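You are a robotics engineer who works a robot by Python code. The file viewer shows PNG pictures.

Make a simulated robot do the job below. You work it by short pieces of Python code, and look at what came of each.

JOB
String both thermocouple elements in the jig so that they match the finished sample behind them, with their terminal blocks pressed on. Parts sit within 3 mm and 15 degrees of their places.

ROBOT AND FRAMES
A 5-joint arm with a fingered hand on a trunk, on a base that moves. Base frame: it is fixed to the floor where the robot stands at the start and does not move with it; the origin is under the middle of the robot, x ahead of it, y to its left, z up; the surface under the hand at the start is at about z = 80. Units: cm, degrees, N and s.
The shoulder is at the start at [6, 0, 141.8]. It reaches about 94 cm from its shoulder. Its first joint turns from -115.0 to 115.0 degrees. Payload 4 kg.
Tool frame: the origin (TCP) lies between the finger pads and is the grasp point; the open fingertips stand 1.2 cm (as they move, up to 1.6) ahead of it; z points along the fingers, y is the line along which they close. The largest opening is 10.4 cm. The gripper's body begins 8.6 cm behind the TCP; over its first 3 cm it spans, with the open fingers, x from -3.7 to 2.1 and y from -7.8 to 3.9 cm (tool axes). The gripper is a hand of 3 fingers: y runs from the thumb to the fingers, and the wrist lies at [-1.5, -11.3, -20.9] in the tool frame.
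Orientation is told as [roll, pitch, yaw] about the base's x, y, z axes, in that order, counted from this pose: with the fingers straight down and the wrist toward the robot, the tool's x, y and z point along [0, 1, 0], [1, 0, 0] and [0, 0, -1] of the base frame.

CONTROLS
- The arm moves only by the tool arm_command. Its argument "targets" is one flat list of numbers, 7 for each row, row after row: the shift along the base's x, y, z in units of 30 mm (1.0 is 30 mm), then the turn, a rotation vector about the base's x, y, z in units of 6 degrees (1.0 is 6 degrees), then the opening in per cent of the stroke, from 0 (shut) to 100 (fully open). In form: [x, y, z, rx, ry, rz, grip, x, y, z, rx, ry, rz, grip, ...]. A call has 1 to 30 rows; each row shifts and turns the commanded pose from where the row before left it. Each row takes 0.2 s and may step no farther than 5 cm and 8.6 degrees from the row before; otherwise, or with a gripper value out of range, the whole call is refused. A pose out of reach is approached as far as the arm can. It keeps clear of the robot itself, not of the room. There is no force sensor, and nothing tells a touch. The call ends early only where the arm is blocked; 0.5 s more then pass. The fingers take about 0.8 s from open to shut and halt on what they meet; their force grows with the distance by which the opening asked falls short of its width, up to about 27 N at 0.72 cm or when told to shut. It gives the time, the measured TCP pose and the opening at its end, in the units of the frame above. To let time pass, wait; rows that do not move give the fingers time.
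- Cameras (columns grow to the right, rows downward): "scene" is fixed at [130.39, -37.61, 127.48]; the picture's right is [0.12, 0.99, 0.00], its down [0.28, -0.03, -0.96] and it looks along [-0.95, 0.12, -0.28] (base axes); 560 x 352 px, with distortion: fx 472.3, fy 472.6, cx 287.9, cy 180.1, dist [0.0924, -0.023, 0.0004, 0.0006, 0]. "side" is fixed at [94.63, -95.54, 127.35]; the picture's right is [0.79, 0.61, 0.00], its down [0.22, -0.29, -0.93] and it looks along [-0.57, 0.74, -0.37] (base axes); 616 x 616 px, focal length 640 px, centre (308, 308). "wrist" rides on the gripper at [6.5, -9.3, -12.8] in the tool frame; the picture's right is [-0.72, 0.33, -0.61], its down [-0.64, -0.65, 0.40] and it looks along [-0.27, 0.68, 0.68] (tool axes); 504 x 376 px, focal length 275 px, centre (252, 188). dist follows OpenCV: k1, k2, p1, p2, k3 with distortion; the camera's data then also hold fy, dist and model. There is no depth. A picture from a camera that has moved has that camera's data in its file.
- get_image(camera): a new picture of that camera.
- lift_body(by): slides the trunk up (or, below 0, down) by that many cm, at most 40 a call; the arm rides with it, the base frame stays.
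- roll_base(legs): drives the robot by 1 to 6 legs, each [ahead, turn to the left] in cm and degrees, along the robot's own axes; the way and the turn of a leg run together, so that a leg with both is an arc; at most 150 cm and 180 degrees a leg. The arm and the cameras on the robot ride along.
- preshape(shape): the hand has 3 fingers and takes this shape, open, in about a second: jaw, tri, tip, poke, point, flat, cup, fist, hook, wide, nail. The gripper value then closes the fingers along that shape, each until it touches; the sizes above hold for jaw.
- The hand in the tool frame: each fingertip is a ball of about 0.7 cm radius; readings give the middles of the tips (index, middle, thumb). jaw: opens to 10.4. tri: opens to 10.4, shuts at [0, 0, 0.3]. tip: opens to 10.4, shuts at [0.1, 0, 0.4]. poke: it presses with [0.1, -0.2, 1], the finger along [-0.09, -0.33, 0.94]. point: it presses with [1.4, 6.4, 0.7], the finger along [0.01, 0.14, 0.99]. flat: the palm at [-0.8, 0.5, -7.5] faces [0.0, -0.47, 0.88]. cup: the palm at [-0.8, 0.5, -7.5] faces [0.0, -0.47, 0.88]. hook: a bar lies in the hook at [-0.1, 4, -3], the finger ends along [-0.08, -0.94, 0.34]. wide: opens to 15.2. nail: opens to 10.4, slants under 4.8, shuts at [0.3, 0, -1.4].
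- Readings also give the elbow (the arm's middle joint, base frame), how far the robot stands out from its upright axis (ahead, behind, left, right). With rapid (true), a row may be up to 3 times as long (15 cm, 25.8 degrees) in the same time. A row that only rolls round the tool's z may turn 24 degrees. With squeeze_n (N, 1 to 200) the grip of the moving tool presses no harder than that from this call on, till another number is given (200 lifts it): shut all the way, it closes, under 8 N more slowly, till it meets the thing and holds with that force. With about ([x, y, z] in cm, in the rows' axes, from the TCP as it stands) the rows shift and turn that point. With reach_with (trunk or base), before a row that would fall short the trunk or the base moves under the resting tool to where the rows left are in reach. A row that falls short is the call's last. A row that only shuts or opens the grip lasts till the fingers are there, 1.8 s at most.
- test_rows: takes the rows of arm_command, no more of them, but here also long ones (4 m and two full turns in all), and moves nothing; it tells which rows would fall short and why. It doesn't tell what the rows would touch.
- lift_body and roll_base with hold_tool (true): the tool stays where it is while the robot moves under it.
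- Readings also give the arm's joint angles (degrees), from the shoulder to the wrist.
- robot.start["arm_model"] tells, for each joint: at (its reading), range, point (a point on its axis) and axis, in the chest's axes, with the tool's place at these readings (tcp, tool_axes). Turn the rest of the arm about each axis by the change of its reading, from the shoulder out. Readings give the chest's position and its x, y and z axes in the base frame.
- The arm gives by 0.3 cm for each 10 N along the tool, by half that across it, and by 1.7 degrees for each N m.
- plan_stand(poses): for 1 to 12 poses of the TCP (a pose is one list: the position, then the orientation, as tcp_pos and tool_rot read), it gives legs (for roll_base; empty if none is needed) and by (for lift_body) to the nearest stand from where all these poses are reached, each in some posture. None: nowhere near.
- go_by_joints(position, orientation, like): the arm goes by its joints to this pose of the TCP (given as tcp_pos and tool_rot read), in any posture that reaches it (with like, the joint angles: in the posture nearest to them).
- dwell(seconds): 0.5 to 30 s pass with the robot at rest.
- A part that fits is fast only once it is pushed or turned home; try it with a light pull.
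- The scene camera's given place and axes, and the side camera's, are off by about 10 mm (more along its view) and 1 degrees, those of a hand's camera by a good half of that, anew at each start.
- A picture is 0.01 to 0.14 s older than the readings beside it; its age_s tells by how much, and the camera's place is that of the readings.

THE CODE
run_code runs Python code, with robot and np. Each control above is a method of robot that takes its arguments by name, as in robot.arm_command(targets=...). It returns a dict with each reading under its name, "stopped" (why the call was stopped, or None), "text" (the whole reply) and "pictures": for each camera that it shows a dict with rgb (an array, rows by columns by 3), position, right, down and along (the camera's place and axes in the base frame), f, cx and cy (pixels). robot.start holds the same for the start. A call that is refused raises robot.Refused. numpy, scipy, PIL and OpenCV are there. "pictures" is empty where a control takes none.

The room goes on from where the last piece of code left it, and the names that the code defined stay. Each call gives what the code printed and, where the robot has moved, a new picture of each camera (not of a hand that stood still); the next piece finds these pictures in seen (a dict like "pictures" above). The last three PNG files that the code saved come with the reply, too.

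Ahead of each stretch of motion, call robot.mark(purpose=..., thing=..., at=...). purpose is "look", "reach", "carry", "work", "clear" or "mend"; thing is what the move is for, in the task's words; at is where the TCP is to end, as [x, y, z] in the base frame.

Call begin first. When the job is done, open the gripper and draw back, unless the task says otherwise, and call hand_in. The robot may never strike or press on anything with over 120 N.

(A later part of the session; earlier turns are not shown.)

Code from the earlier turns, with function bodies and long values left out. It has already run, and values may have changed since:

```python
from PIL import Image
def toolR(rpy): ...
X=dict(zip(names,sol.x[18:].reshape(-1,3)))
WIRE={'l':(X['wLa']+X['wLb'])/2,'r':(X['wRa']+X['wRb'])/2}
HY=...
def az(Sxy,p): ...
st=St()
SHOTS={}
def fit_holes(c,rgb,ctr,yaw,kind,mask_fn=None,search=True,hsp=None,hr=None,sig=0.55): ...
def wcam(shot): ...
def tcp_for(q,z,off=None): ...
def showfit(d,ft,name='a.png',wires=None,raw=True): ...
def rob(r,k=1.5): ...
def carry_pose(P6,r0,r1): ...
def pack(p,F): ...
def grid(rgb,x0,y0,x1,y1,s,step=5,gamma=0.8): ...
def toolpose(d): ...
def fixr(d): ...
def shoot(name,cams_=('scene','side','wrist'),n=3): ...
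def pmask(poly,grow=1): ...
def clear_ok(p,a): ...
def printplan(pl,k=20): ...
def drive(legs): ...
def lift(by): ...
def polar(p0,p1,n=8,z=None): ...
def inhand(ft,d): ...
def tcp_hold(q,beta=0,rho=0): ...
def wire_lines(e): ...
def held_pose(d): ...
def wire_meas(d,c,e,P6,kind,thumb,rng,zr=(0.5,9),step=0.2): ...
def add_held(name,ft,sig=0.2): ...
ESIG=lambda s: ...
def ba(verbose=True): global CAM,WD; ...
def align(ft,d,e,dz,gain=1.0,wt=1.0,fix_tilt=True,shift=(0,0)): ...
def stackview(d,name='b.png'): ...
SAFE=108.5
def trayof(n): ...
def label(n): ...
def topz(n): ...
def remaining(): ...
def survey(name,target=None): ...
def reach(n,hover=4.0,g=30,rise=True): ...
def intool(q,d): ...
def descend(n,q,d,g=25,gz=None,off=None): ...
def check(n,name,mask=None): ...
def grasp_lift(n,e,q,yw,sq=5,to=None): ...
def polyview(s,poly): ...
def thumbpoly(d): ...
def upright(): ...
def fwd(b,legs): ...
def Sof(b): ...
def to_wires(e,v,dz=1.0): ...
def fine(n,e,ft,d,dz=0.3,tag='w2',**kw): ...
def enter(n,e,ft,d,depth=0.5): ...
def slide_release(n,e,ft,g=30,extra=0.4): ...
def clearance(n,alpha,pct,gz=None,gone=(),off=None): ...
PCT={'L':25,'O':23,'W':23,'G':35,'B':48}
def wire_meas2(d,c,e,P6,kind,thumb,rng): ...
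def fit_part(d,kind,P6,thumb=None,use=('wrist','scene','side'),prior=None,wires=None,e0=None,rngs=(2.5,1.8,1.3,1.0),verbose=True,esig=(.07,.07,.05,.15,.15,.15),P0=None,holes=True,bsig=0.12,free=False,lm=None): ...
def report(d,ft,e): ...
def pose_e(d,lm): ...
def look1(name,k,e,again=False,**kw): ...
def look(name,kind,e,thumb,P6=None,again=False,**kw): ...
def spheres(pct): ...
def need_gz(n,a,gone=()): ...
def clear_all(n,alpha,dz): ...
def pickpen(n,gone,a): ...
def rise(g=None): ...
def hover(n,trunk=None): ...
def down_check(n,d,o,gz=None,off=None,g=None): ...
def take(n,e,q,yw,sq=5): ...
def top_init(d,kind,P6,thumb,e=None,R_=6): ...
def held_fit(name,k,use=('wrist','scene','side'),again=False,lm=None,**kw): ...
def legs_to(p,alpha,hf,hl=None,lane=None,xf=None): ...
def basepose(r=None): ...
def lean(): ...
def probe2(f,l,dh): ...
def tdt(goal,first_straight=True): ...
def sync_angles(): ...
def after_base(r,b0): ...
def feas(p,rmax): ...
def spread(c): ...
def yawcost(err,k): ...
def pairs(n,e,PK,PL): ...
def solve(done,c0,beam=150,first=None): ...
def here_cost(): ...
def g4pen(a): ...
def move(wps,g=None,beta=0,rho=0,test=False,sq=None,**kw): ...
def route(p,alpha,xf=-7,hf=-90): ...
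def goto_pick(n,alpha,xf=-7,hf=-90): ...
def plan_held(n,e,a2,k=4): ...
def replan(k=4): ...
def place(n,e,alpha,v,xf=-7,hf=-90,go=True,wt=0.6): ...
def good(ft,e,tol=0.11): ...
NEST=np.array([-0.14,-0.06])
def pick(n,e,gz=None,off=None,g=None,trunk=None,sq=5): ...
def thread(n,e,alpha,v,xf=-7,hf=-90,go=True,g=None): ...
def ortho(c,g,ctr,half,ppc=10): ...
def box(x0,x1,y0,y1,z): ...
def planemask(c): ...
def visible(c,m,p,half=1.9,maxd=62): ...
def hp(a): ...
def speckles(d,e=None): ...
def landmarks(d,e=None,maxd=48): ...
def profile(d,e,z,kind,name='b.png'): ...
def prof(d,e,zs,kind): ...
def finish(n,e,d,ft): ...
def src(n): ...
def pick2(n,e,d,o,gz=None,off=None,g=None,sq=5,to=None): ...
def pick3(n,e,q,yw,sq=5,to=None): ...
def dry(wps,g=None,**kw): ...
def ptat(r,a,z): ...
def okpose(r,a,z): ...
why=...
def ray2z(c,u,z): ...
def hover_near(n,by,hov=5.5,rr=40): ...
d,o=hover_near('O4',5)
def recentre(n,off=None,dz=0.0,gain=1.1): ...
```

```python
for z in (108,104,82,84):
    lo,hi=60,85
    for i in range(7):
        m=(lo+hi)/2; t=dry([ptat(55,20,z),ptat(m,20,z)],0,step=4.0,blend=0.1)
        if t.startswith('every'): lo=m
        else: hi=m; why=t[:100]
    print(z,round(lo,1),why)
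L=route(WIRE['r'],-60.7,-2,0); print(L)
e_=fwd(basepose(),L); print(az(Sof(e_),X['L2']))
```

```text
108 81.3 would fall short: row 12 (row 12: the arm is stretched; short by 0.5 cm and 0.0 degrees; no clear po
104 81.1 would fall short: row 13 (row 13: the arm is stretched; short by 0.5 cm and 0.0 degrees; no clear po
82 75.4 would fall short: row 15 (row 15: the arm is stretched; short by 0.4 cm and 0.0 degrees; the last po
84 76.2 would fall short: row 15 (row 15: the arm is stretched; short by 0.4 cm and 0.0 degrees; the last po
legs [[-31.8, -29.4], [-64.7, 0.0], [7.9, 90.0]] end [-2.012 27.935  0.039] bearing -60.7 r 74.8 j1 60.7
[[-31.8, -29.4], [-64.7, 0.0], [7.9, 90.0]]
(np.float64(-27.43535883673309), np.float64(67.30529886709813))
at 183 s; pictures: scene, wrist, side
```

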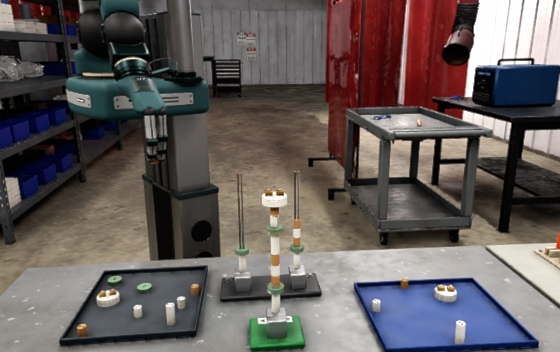

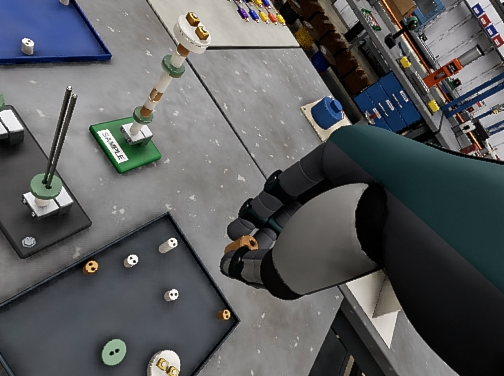

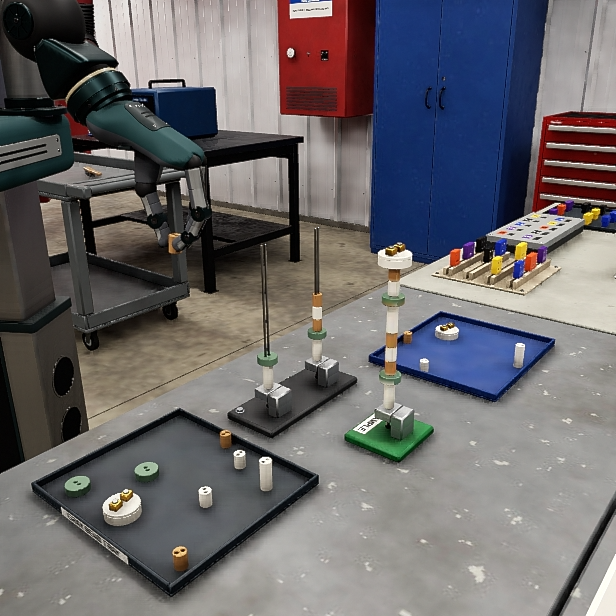

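```python
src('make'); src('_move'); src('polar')
L=route(WIRE['r'],-60.7,-2,-30); print(L)
e_=fwd(basepose(),L); print(az(Sof(e_),X['L2']))
```

```text
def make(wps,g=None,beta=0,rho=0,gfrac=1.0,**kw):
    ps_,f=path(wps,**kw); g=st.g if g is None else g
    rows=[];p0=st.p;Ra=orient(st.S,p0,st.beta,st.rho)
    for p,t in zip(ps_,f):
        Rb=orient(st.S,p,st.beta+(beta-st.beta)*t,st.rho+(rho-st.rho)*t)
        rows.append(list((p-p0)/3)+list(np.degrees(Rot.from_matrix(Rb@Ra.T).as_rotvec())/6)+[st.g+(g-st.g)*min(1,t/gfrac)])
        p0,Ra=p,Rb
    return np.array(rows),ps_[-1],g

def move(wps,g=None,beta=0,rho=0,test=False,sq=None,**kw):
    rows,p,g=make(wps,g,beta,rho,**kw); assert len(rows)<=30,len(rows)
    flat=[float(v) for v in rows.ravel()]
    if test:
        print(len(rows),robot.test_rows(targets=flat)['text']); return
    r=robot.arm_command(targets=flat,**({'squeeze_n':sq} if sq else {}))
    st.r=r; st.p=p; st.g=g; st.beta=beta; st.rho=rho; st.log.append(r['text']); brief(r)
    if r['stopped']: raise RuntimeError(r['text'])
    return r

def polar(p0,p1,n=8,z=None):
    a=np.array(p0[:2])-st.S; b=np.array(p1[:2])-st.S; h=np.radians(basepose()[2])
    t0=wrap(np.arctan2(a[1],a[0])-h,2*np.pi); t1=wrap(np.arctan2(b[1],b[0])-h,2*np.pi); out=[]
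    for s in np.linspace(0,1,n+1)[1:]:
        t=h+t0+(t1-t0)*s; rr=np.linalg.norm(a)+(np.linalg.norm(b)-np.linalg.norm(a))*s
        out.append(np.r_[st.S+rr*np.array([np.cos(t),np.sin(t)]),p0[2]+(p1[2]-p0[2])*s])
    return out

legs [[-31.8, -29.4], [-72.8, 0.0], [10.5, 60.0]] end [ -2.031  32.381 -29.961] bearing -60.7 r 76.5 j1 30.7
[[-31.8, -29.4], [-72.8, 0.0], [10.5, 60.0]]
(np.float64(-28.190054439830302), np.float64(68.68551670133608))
at 183 s; pictures: none, as the robot has not moved
```

```python
def swing(p0,p1):
    """short way between two points that keeps at least 41 cm from the shoulder"""
    out=[]; n=max(1,int(np.linalg.norm(p1[:2]-p0[:2])/12)); pol=polar(p0,p1,n=n)
    for i,w in enumerate(pol):
        c=p0+(p1-p0)*(i+1)/n; rc=np.linalg.norm(c[:2]-st.S); rp=np.linalg.norm(w[:2]-st.S)
        rmin=min(42.,np.linalg.norm(p0[:2]-st.S),np.linalg.norm(p1[:2]-st.S))
        if rc<rmin: c=np.r_[st.S+(c[:2]-st.S)*rmin/rc,c[2]]
        out.append(c)
    return out
def to_wires(e,v,dz=1.0):
    st.expect=None; q=WIRE[e]+[0,0,dz]; p=tcp_hold(q,*v); zz=max(st.p[2]-0.5,p[2]+1.0)
    r=move(swing(st.p,np.r_[p[:2],zz])+[p],beta=v[0],rho=v[1],step=4.2,blend=2.0)
    print('bearing',az(st.S,p)); return r
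pl=thread('O4','r',-60.7,np.array([0.3,2.5]),xf=-2,hf=-30)
```

```text
legs [[-31.8, -29.4], [-72.8, 0.0], [10.5, 60.0]] end [ -2.031  32.381 -29.961] bearing -60.7 r 76.5 j1 30.7
t 191.5 tcp [28.45, 63.1, 109.21] cmd [ 28.45  63.1  109.21] rot [0.0, 0.0, 50.4] gap 0.37 base [-2.42, 32.99, -30.5] chest [-2.46, 32.89, 130.85] J [-80.5, 18.8, 0.0, 140.2, 0.0, -16.1, -0.2] 
base [ -2.486  32.877 -30.265] lean [0.011 0.006]
beta,rho [-0.    -0.147] rest [-0.057 -0.068 -0.06 ]
t 197.5 tcp [42.13, -36.63, 107.27] cmd [ 42.142 -36.33  107.422] rot [1.4, -0.4, -62.3] gap 0.26 base [-2.43, 33.0, -30.5] chest [-2.49, 32.89, 130.85] J [30.2, 65.6, 0.0, 52.4, 0.0, 24.6, 2.3] 
bearing (np.float64(-60.34170207265724), np.float64(77.04408194489874))
P6 [ 41.767 -36.808 105.67   -0.878   1.792  99.603] sd [0.022 0.054 0.036 1.148 0.622 2.838] e [ 0.103  0.05   0.065  0.017 -0.054  0.008] n [63, 6, 11] 33 ['L3', 'O5', 'W3', 7] {}
offset [-0.191 -0.25   0.977] tilt [-0.878  1.792] yaw err 10.9 hold [-0.55   0.129  1.616] was [-0.312  0.11   1.622]
PAUSED
at 198 s; pictures: scene, wrist, side, a.png
```

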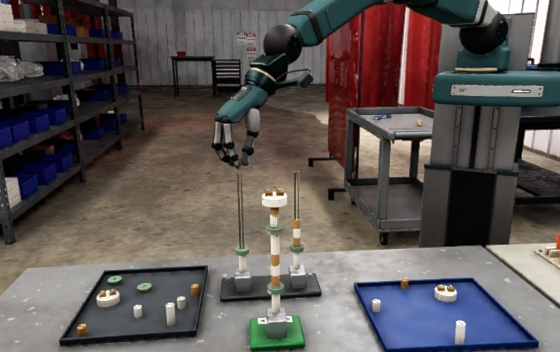

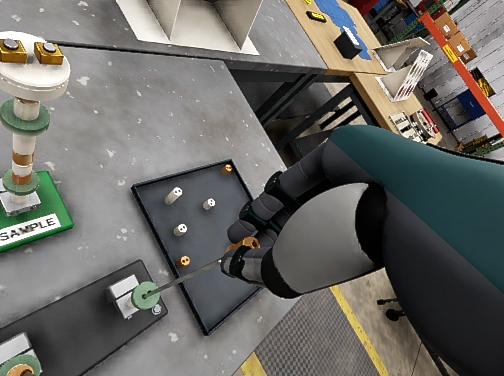

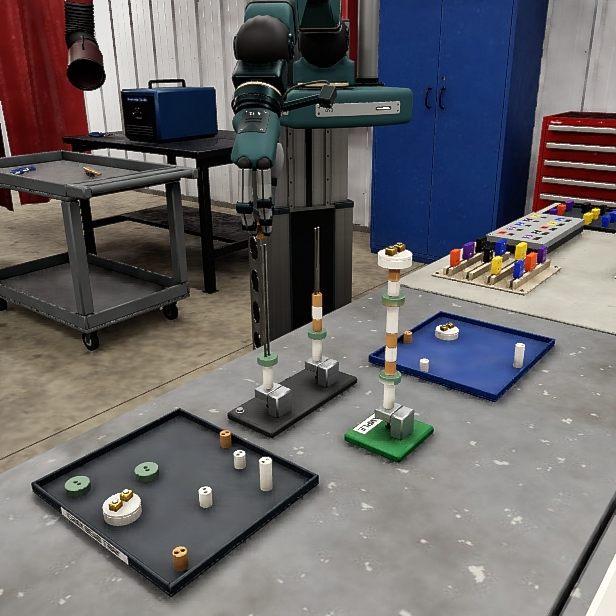

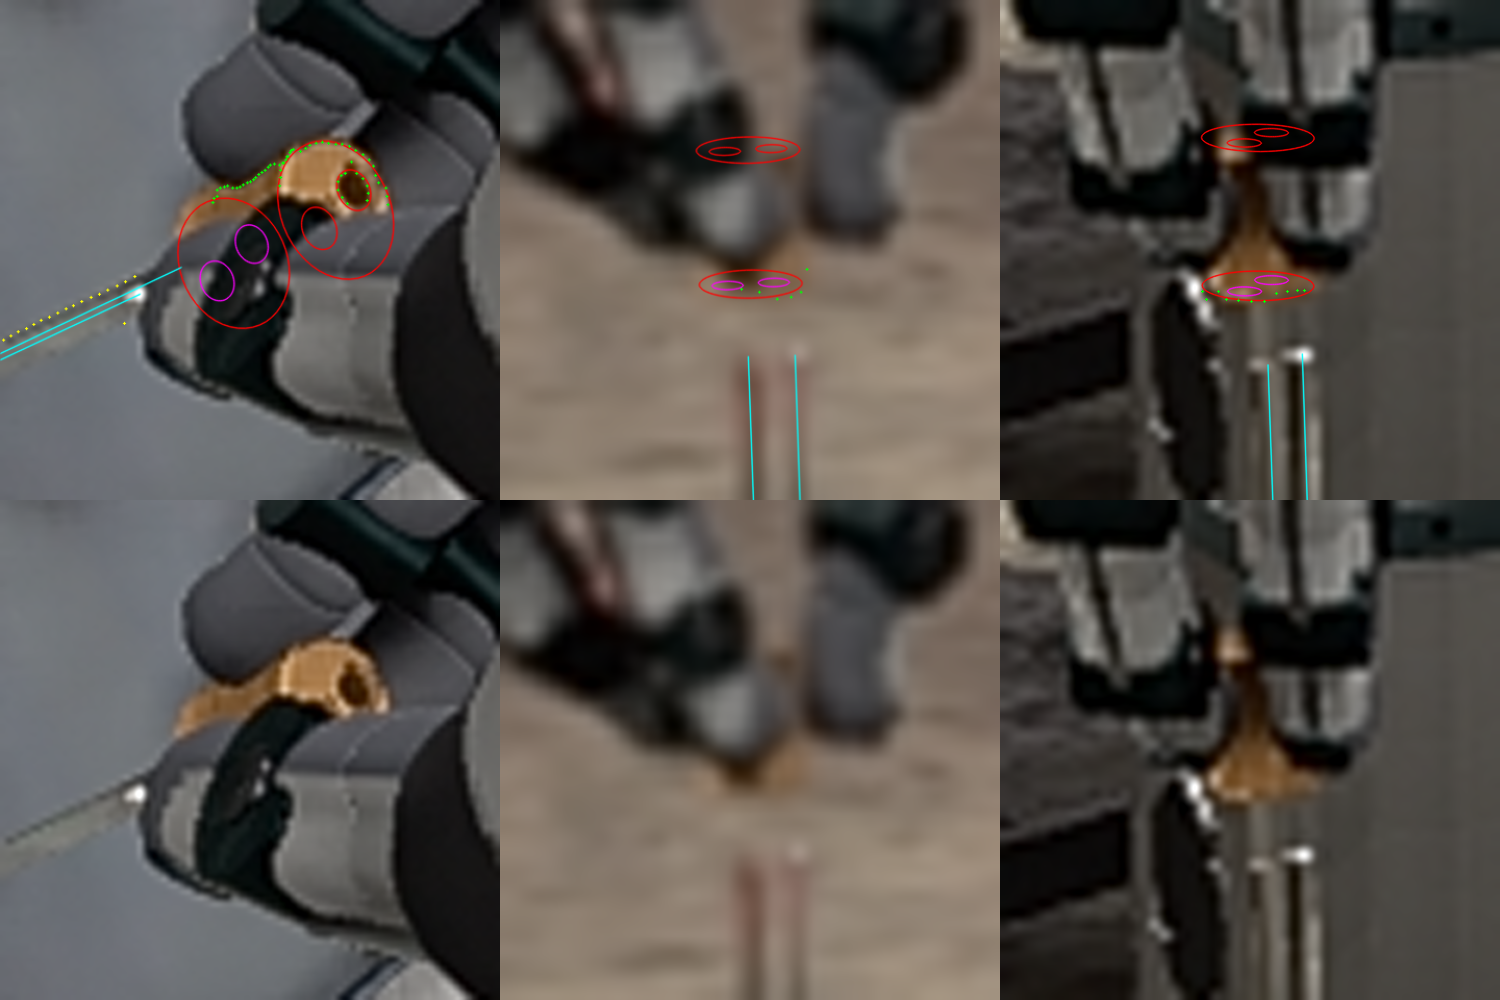

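```python
for k in SHOTS:
    if k[0] in 'OW' and k[2:] in ('u','w','w2','w3'):
        r=SHOTS[k]['r']; print(k,r['finger_gap'],r['fingertips'])
def crop(im,x0,y0,w,h,s):
    return np.asarray(Image.fromarray(np.clip(np.asarray(im),0,255).astype(np.uint8)).crop((x0,y0,x0+w,y0+h)).resize((w*s,h*s),Image.BICUBIC))
d2=shoot('O4wb')
ks=['O4g','O4u','O4w','O4wb']
ks2=['O2w','W2w','O3u','O3w']
Image.fromarray(np.vstack([np.hstack([crop(SHOTS[k]['wrist']['rgb'],215,218,56,56,7) for k in kk]) for kk in (ks,ks2)])).save('a.png')
```

```text
O2u 0.68 [[0.64, 1.03, 0.38], [-1.07, 0.86, 0.43], [0.0, -1.28, 0.23]]
O2w 0.89 [[0.6, 1.02, 0.29], [-1.07, 0.85, 0.25], [0.09, -1.05, 0.21]]
O2w2 0.89 [[0.6, 1.02, 0.29], [-1.07, 0.85, 0.25], [0.09, -1.05, 0.21]]
O2w3 0.78 [[0.6, 1.02, 0.29], [-1.04, 0.92, 0.36], [0.03, -1.24, 0.27]]
W2u 0.43 [[0.58, 0.73, 0.48], [-1.14, 0.93, 0.37], [-0.02, -1.26, 0.31]]
W2w 0.35 [[0.65, 0.73, 0.53], [-1.06, 0.98, 0.44], [-0.01, -1.24, 0.22]]
W2w2 0.35 [[0.65, 0.73, 0.53], [-1.06, 0.98, 0.44], [-0.01, -1.24, 0.22]]
W2w3 0.35 [[0.63, 0.7, 0.41], [-1.02, 0.91, 0.44], [0.15, -1.2, 0.25]]
O3u 0.53 [[0.61, 1.16, 0.34], [-1.11, 0.79, 0.41], [0.02, -1.11, 0.36]]
O3w 0.52 [[0.6, 1.12, 0.44], [-1.11, 0.79, 0.41], [0.02, -1.11, 0.36]]
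O3w2 0.52 [[0.6, 1.12, 0.44], [-1.11, 0.79, 0.41], [0.02, -1.11, 0.36]]
O3w3 0.52 [[0.6, 1.12, 0.44], [-1.11, 0.79, 0.41], [0.02, -1.11, 0.36]]
O4u 0.37 [[0.58, 0.92, 0.52], [-1.13, 0.95, 0.42], [-0.02, -1.03, 0.3]]
O4w 0.26 [[0.59, 0.84, 0.44], [-1.21, 1.01, 0.38], [-0.02, -1.03, 0.3]]
at 198 s; pictures: a.png
```

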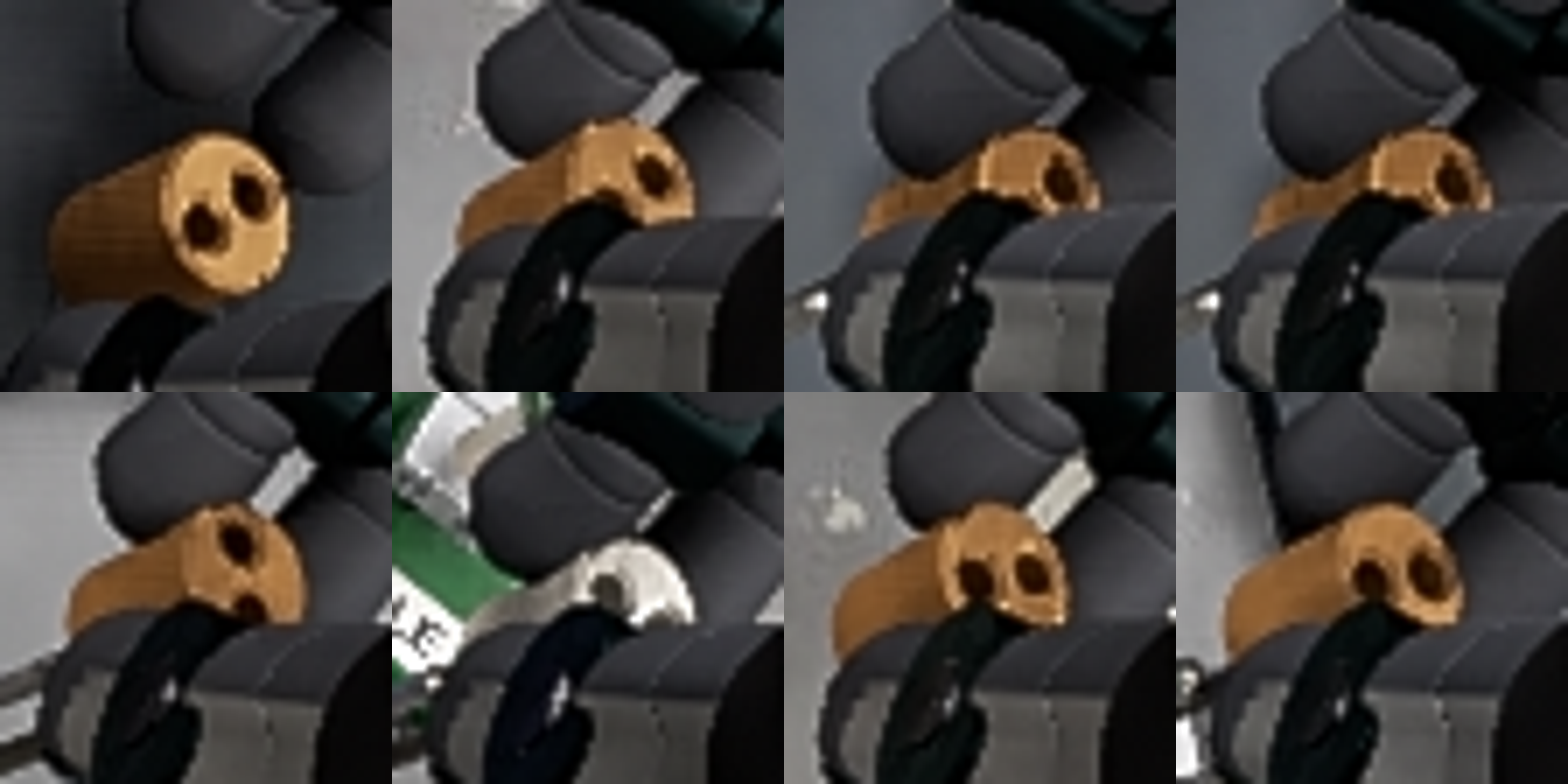

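```python
from scipy import ndimage as ndi
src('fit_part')
def hi(k): return np.asarray(SHOTS[k]['wrist']['rgb'],float)
dbig=shoot('O4wc',cams_=('wrist',),n=12)
out=[]
for k in ['O4g','O4u','O4wc']:
    im=hi(k); a=crop(im,232,228,32,32,16); ch=np.clip((im[...,0]-im[...,2])*2,0,255); b=crop(np.dstack([ch]*3),232,228,32,32,16)
    out.append(np.vstack([a,b]))
o_=np.hstack(out).copy(); o_[::64]=(0,255,255); o_[:,::64]=(0,255,255)
Image.fromarray(o_).save('a.png')
```

```text
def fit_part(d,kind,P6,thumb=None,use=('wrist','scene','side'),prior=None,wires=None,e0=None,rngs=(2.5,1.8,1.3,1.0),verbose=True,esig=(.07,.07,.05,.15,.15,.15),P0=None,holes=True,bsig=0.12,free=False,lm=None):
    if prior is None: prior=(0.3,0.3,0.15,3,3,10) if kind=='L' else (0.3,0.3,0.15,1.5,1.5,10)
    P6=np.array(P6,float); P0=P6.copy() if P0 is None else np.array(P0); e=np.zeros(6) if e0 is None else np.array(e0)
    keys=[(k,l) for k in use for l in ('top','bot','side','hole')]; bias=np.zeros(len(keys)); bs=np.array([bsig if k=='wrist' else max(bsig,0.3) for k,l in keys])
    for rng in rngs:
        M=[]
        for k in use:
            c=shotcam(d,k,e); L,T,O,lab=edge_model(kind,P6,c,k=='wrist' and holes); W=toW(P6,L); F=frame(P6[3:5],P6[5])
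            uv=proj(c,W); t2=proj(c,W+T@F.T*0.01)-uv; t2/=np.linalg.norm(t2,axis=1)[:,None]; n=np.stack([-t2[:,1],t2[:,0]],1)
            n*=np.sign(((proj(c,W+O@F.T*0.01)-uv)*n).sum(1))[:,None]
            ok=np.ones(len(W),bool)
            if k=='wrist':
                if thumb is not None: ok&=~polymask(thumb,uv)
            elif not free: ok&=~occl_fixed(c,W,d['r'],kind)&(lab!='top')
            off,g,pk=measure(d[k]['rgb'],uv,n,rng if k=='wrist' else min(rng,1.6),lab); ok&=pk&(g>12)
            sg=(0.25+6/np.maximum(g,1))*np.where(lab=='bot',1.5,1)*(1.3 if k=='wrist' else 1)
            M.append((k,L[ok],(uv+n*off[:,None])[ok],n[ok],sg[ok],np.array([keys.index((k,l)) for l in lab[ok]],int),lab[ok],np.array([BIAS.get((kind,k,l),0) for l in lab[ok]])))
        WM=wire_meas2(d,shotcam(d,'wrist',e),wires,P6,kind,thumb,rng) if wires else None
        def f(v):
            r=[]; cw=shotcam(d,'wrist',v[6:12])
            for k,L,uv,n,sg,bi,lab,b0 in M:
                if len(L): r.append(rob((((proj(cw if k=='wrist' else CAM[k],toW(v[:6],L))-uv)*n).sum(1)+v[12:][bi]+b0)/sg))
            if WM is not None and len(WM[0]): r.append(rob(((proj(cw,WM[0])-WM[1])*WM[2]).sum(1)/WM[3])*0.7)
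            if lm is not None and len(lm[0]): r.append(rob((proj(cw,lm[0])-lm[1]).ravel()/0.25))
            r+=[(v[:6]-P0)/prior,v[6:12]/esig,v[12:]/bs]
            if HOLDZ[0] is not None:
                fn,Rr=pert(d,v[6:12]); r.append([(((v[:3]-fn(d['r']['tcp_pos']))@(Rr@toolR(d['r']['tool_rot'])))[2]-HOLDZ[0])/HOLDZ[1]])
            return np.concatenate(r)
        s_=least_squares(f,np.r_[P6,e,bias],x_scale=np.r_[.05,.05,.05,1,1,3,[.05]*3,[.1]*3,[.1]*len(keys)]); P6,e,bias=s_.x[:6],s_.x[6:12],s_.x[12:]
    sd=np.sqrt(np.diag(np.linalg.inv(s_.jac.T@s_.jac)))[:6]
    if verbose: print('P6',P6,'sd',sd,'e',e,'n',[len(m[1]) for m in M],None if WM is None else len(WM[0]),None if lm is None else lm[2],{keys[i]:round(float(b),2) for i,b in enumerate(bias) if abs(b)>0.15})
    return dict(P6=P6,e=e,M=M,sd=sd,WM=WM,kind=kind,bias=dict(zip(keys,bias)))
at 198 s; pictures: a.png
```

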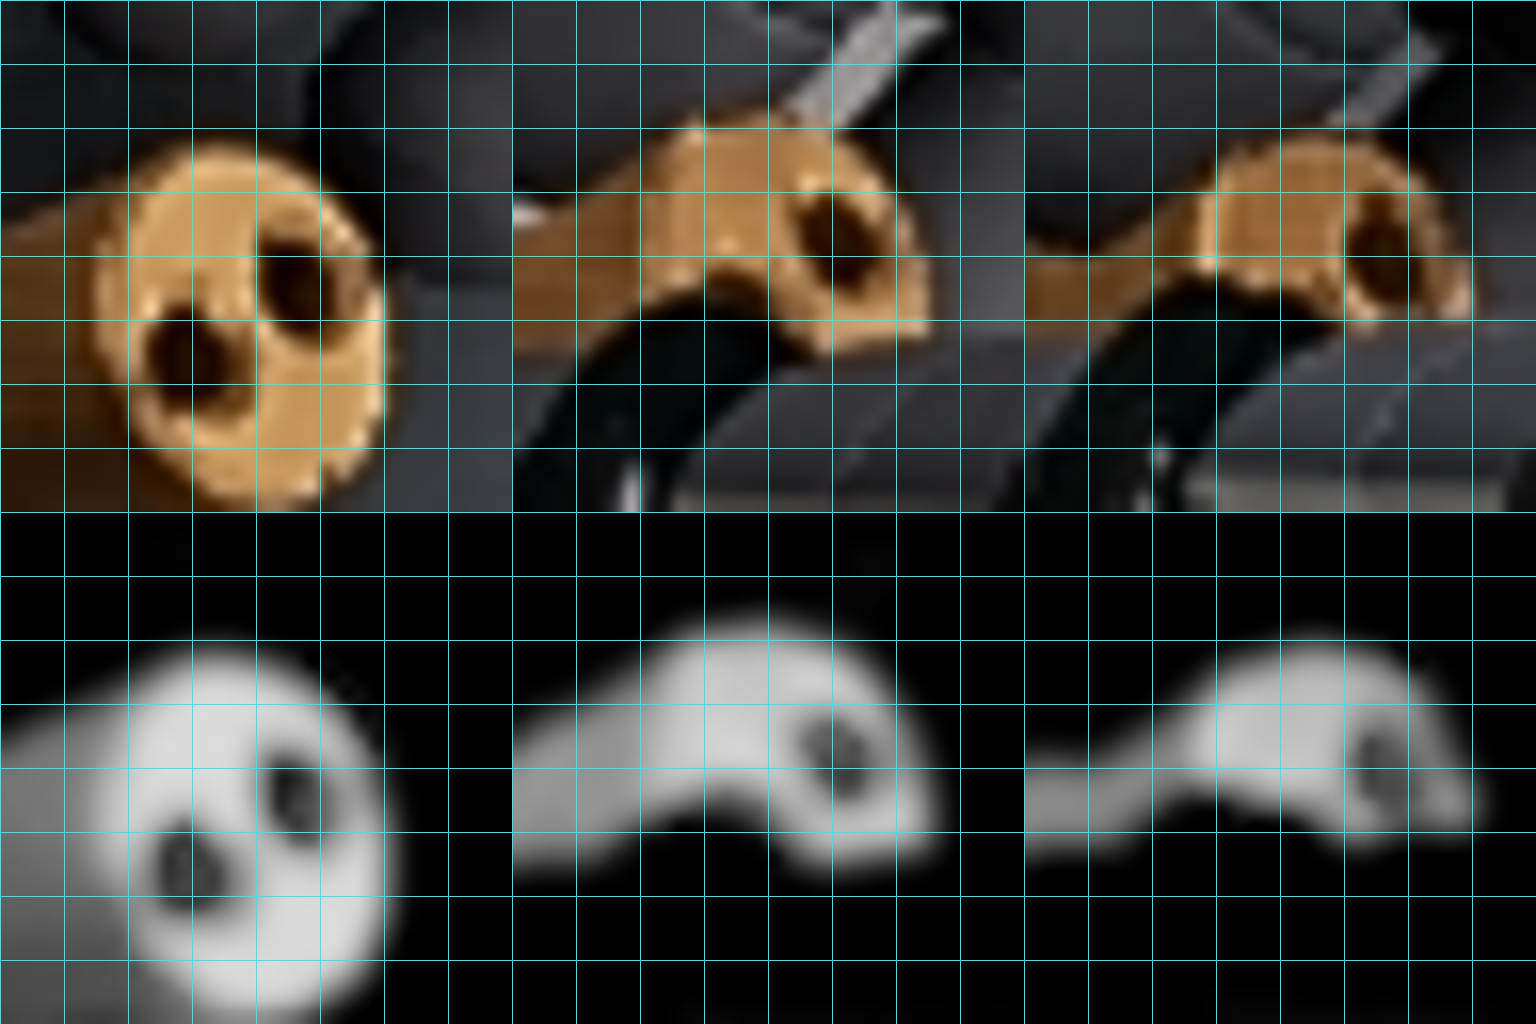

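```python
d,ft=st.cur; ft['P6'][5]=96
p,v=align(ft,d,'r',0.3,wt=0.6); print(v)
if abs(v[1]-st.rho)<4.5:
    move([p],beta=v[0],rho=v[1],step=0.6)
    d,ft=look('O4w2','O','r',st.thumb); st.cur=(d,ft)
```

```text
cmd [ 42.29  -36.13  106.764] beta,rho [0.43  6.382] expect [ 41.958 -36.559 104.993   0.211  -0.304  92.912]
[0.43  6.382]
t 198.4 tcp [42.35, -36.24, 106.66] cmd [ 42.29  -36.13  106.764] rot [3.8, -0.4, -65.6] gap 0.26 base [-2.43, 33.0, -30.5] chest [-2.49, 32.88, 130.85] J [30.2, 65.7, 0.0, 53.7, 0.0, 23.0, 6.4] 
P6 [ 41.99  -36.44  105.009   0.074  -0.172  97.243] sd [0.025 0.046 0.036 1.136 0.681 2.872] e [ 0.121  0.084 -0.056  0.075  0.074 -0.031] n [61, 10, 12] 18 ['L3', 'O5', 'W3', 7] {('scene', 'bot'): -0.22}
offset [0.032 0.119 0.316] tilt [ 0.074 -0.172] yaw err 8.5 hold [-0.561  0.132  1.617] was [-0.55   0.129  1.616]
Traceback (most recent call last):
  File "code44", line 20, in look
    report(d,ft,e); return d,ft
    ~~~~~~^^^^^^^^
  File "code44", line 6, in report
    showfit(d,ft,'a.png',wires=e)
    ~~~~~~~^^^^^^^^^^^^^^^^^^^^^^
  File "code17", line 84, in showfit
    c=shotcam(d,k,ft['e']); v=View(d[k]['rgb'],c,ctr,hf,s,0.8)
                              ~~~~^^^^^^^^^^^^^^^^^^^^^^^^^^^^
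  File "code13", line 51, in __init__
    s.a=crop(rgb,s.x0,s.y0,s.x0+2*half,s.y0+2*half,sc,None,gamma).copy()
        ~~~~^^^^^^^^^^^^^^^^^^^^^^^^^^^^^^^^^^^^^^^^^^^^^^^^^^^^^
TypeError: crop() takes 6 positional arguments but 8 were given
at 198 s; pictures: scene, wrist, side
```

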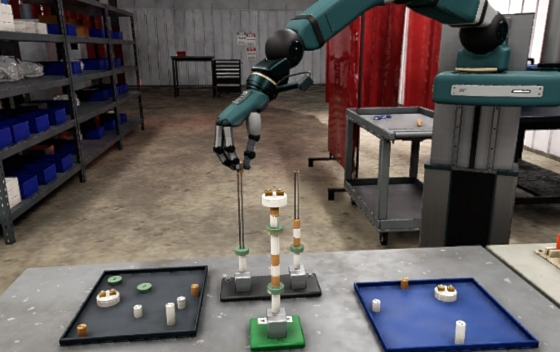

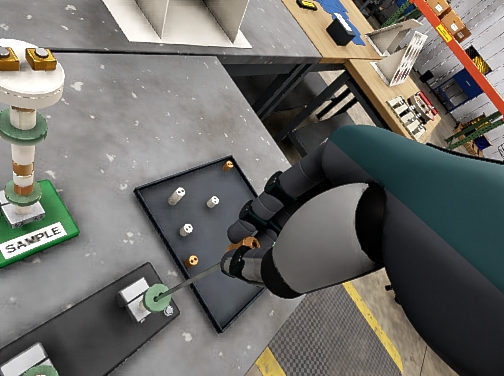

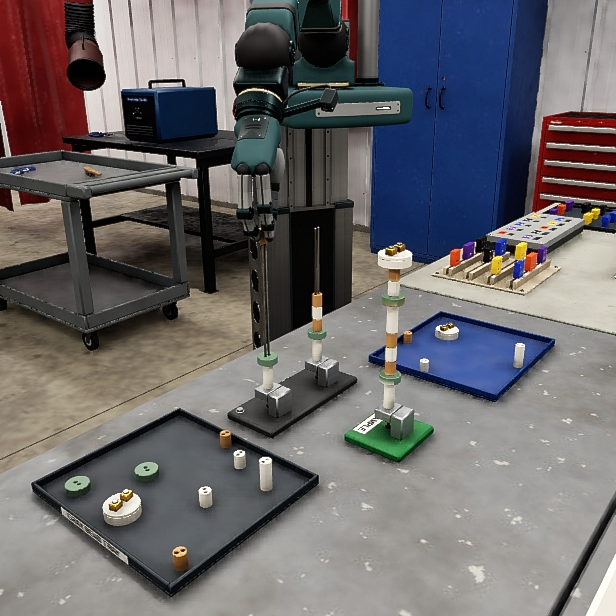

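```python
import linecache,ast
crop2=crop
def olddefs(name):
    out=[]
    for i in range(1,200):
        s=''.join(linecache.getlines('code%d'%i))
        if not s: continue
        try: t=ast.parse(s)
        except: continue
        for nd in t.body:
            if isinstance(nd,(ast.FunctionDef,ast.ClassDef)) and nd.name==name: out.append((i,ast.get_source_segment(s,nd)))
    return out
for nm in ('crop','hi','dry','ptat','swing','src','okpose','ray2z','recentre','pick2','pick3'): print(nm,[i for i,_ in olddefs(nm)])
od=olddefs('crop'); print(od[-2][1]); exec(od[-2][1])
d,ft=look('O4w2','O','r',st.thumb,again=True); st.cur=(d,ft)
```

```text
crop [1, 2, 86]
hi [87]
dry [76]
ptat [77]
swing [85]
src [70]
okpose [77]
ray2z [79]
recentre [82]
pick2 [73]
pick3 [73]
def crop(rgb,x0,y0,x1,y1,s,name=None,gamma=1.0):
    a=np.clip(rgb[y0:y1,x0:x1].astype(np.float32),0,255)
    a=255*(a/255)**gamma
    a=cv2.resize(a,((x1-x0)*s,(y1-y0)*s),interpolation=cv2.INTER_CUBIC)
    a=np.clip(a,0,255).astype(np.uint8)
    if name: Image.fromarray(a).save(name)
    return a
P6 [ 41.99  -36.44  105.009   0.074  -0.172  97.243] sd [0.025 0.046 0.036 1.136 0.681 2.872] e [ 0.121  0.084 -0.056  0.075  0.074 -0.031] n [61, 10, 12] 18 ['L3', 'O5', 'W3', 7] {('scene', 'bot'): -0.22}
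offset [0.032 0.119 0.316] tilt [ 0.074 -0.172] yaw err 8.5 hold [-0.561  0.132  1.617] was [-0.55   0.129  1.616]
at 198 s; pictures: a.png
```

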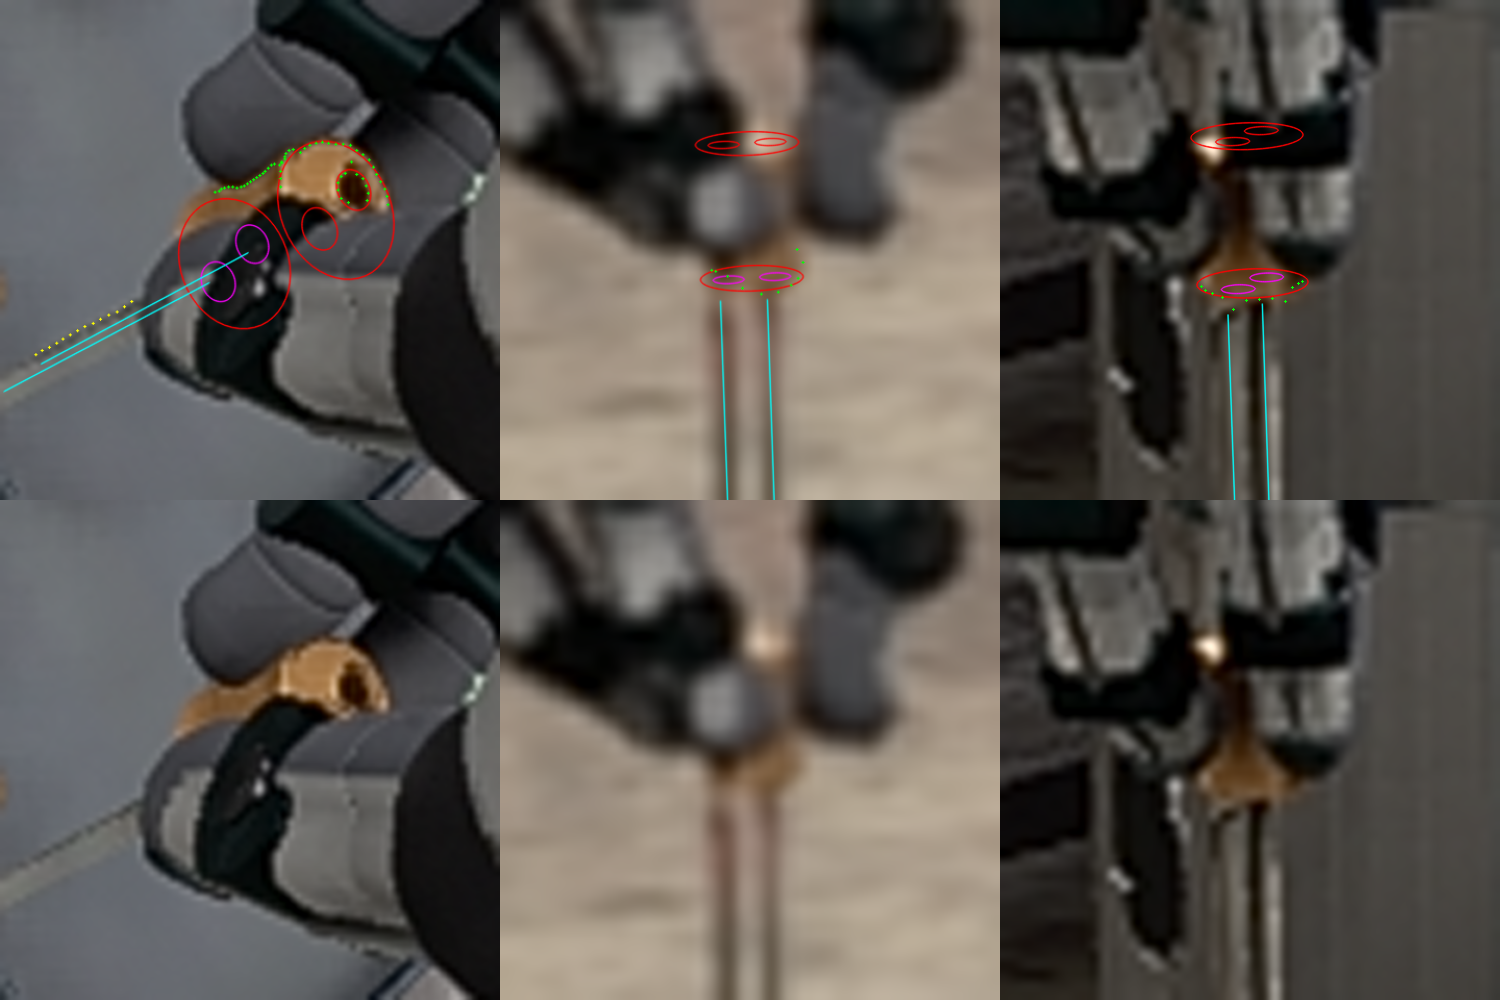

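```python
pl=finish('O4','r',d,ft)
```

```text
cmd [ 42.258 -36.249 106.619] beta,rho [0.43  6.382] expect [ 41.958 -36.559 104.863   0.074  -0.172  97.179]
t 199.8 tcp [42.14, -36.15, 105.78] cmd [ 42.258 -36.249 105.949] rot [3.8, -0.4, -65.5] gap 0.11 base [-2.43, 33.0, -30.5] chest [-2.5, 32.88, 130.85] J [30.3, 66.6, 0.0, 53.3, 0.0, 22.6, 6.2] 
P6 [ 41.913 -36.569 104.178  -0.128   0.526  98.797] sd [0.023 0.045 0.037 1.153 0.619 2.546] e [ 0.106  0.264 -0.057  0.009 -0.094  0.01 ] n [68, 10, 11] 22 ['L3', 'O5', 'W3', 7] {('scene', 'side'): -0.23, ('side', 'bot'): 0.16, ('side', 'side'): -0.19}
offset [-0.045 -0.01  -0.515] tilt [-0.128  0.526] yaw err 10.1 hold [-0.539  0.18   1.667] was [-0.561  0.132  1.617]
ENTERED
t 201.1 tcp [42.26, -36.32, 104.14] cmd [ 42.285 -36.243 104.164] rot [3.8, -0.4, -65.5] gap 0.13 base [-2.43, 33.0, -30.5] chest [-2.5, 32.88, 130.85] J [30.3, 68.4, 0.0, 52.7, 0.0, 21.3, 6.2] 
t 202.3 tcp [42.28, -36.32, 104.14] cmd [ 42.285 -36.243 104.164] rot [3.8, -0.4, -65.5] gap 3.05 base [-2.43, 33.0, -30.5] chest [-2.49, 32.88, 130.85] J [30.2, 68.4, 0.0, 52.6, 0.0, 21.3, 6.2] 
[[0.69, 2.33, 0.36], [-1.07, 2.26, 0.48], [-0.06, -2.42, 0.25]]
{'l': 94.95000000000002, 'r': 91.15}
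82.1
L2 l [-7.0, 33.0, -40.0, -26.0] [0.8, -62.0, -61.0, 46.0, -2.0]
W3 r [0.8, -62.0, -61.0, 22.0] [-7.0, -40.0, -90.0, 9.0, -1.0]
O5 r [-7.0, -40.0, -90.0, -2.0] [-7.0, -35.0, -90.0, 3.0, 0.0]
L3 r [-7.0, -54.0, -90.0, 8.0] [-7.0, -44.0, -90.0, 14.0, 0.0]
at 202 s; pictures: scene, wrist, side, a.png, b.png
```

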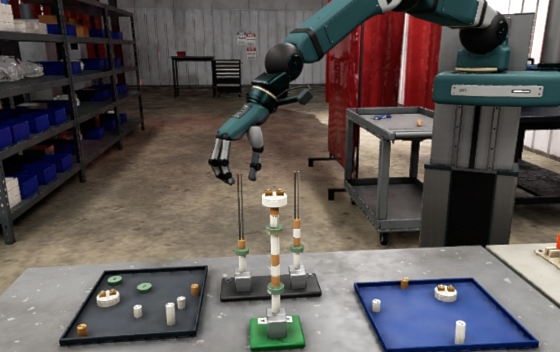

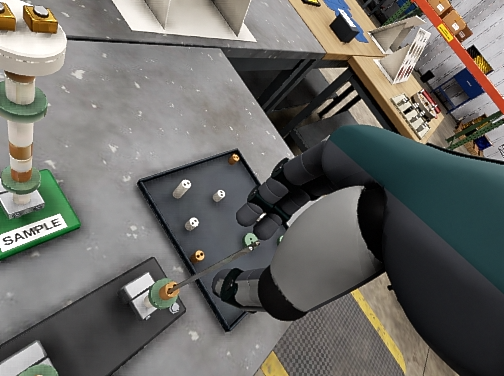

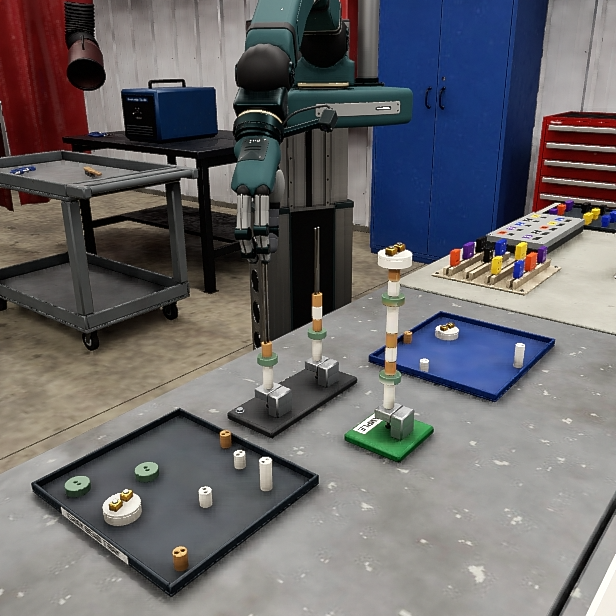

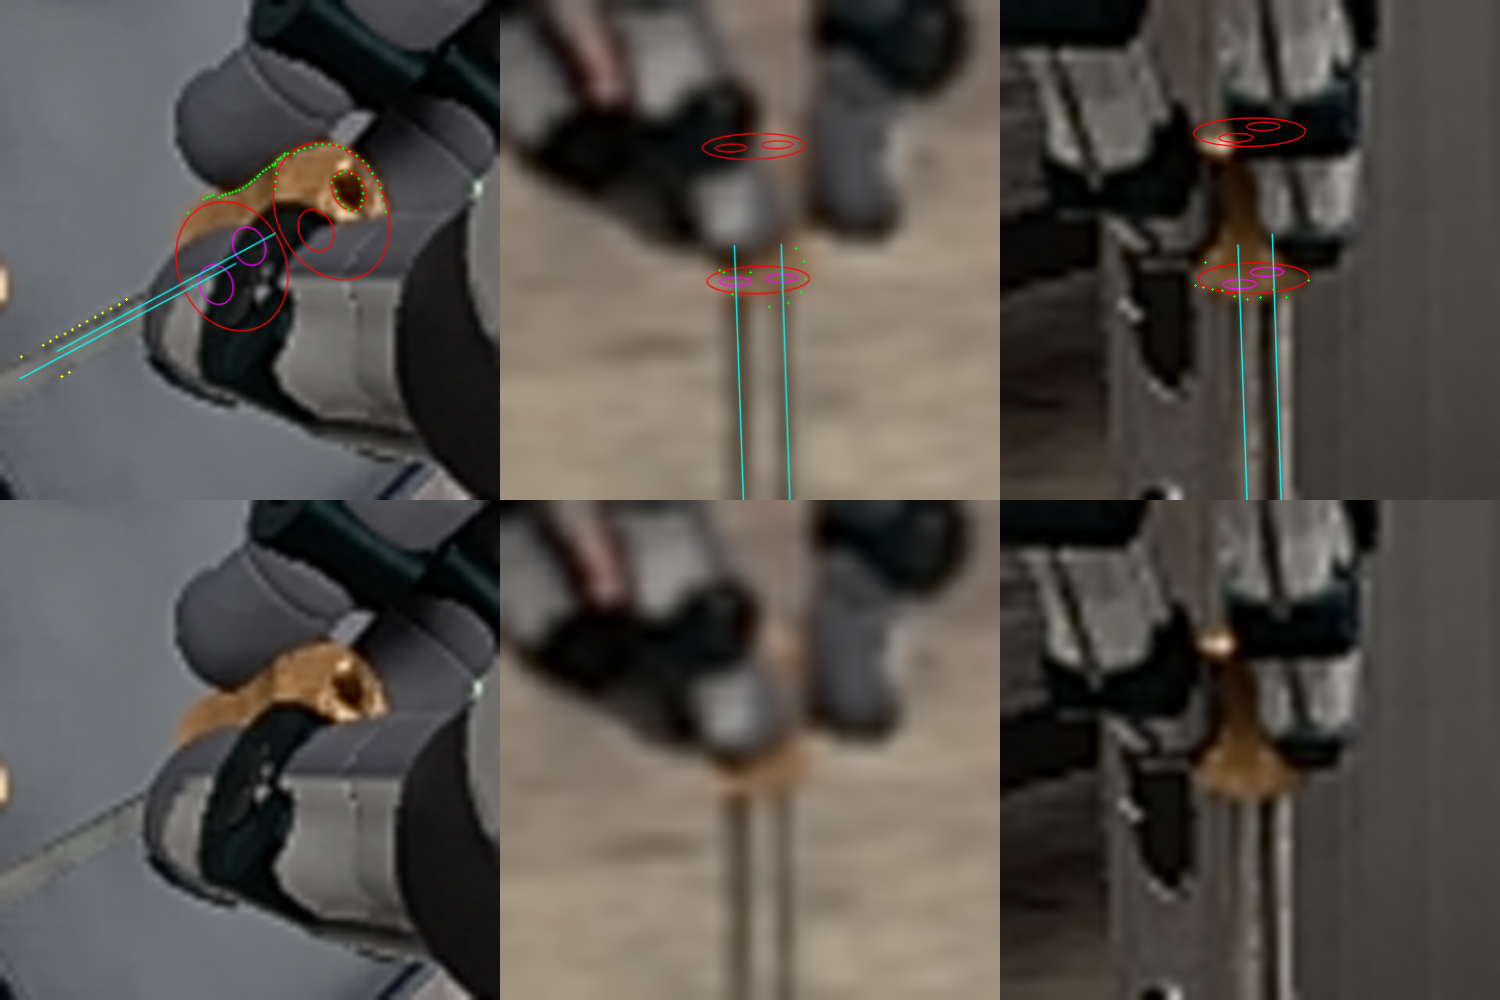

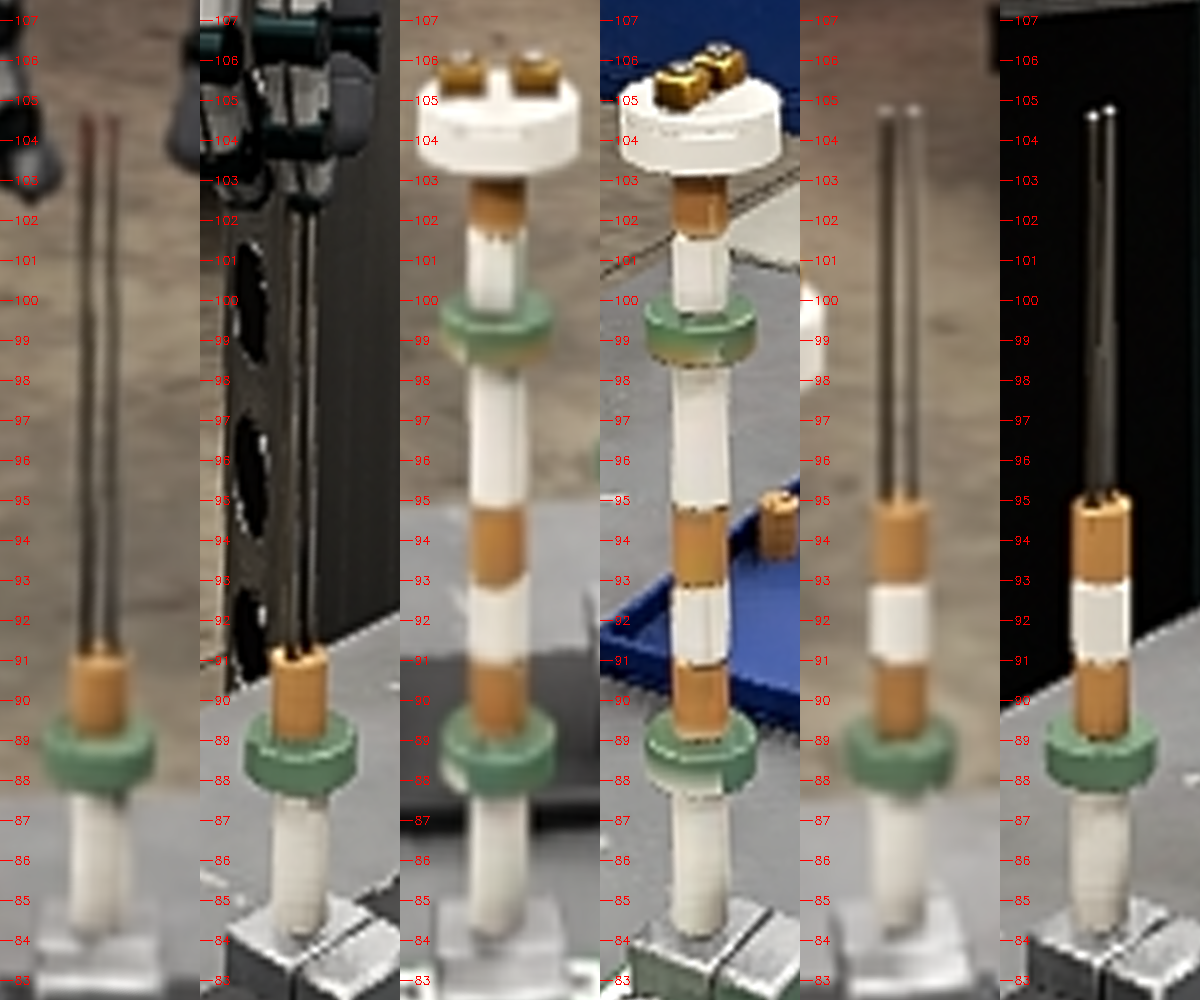

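```python
NEST=np.array([-0.11,-0.06])
print(az(st.S,X['L2']),clearance('L2',-28.5,25))
d,o=hover('L2'); print(o['L2'])
res=pick2('L2','l',d,o)
```

```text
(np.float64(-28.36697822008274), np.float64(69.30082177613669)) {'rim': 1.2, 'O1': 9.0, 'W1': 9.0}
t 206.3 tcp [64.46, -1.69, 89.51] cmd [64.505 -1.664 89.664] rot [0.1, -0.2, -28.4] gap 3.07 base [-2.43, 33.0, -30.5] chest [-2.47, 32.89, 130.85] J [-2.0, 74.0, 0.0, 69.3, 0.0, -0.5, 0.2] 
{'L2': ([0.03, -0.04], 14.2, 0.05)}
(array([64.43 , -1.769, 84.161]), np.float64(14.220547732776513), np.float64(0.0531911420403897), np.float64(20.54310847376862))
clearance {'rim': 1.2, 'O1': 9.0, 'W1': 9.0}
t 207.9 tcp [64.35, -1.71, 83.67] cmd [64.583 -1.633 83.798] rot [0.3, -0.1, -28.5] gap 2.76 base [-2.43, 33.0, -30.5] chest [-2.49, 32.89, 130.85] J [-2.1, 83.3, 0.0, 60.8, 0.0, -1.3, 0.3] 
part in tool [-0.143 -0.085 -0.464] yaw 15.7 err 0.09
hold before closing [-0.153 -0.092  3.336]
t 209.2 tcp [64.36, -1.71, 83.67] cmd [64.583 -1.633 83.798] rot [0.3, -0.1, -28.5] gap 0.77 base [-2.43, 33.0, -30.5] chest [-2.48, 32.89, 130.85] J [-2.1, 83.3, 0.0, 60.9, 0.0, -1.4, 0.3] 
[[0.55, 0.99, 0.42], [-1.15, 0.84, 0.39], [0.02, -1.44, 0.33]]
t 211.6 tcp [64.55, -1.66, 110.82] cmd [ 64.583  -1.633 110.836] rot [-0.2, 0.0, -28.1] gap 0.71 base [-2.43, 33.0, -30.5] chest [-2.49, 32.9, 130.85] J [-2.1, 48.2, 0.0, 80.0, 0.0, 14.8, -0.2] 
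top shift [ 0.089 -0.199  0.   ] dyaw 4 score 1415
P6 [ 64.312  -1.814 107.567  -0.057   1.154  11.768] sd [0.012 0.015 0.032 0.345 0.261 1.444] e [-0.012  0.021 -0.016 -0.011  0.008 -0.066] n [126, 30, 35] None [11] {('scene', 'bot'): -0.17, ('scene', 'side'): 0.26}
hold [-0.277 -0.049  3.28 ] tilt [-0.057  1.154] yaw change in grip -4.5 needed bearing 48.9
upright [0.993 0.513] bearing 49.31633048086877
[(82.6, [0.8, -62.0, -61.0], 45.8)]
W3 r [0.8, -62.0, -61.0, 22.0] [-7.0, -40.0, -90.0, 9.0, -1.0]
O5 r [-7.0, -40.0, -90.0, -2.0] [-7.0, -35.0, -90.0, 3.0, 0.0]
L3 r [-7.0, -54.0, -90.0, 8.0] [-7.0, -44.0, -90.0, 14.0, 0.0]
G4 l [-7.0, -29.0, -90.0, -35.0] [0.8, -62.0, -61.0, 46.0, -6.0]
at 212 s; pictures: scene, wrist, side, b.png, a.png
```

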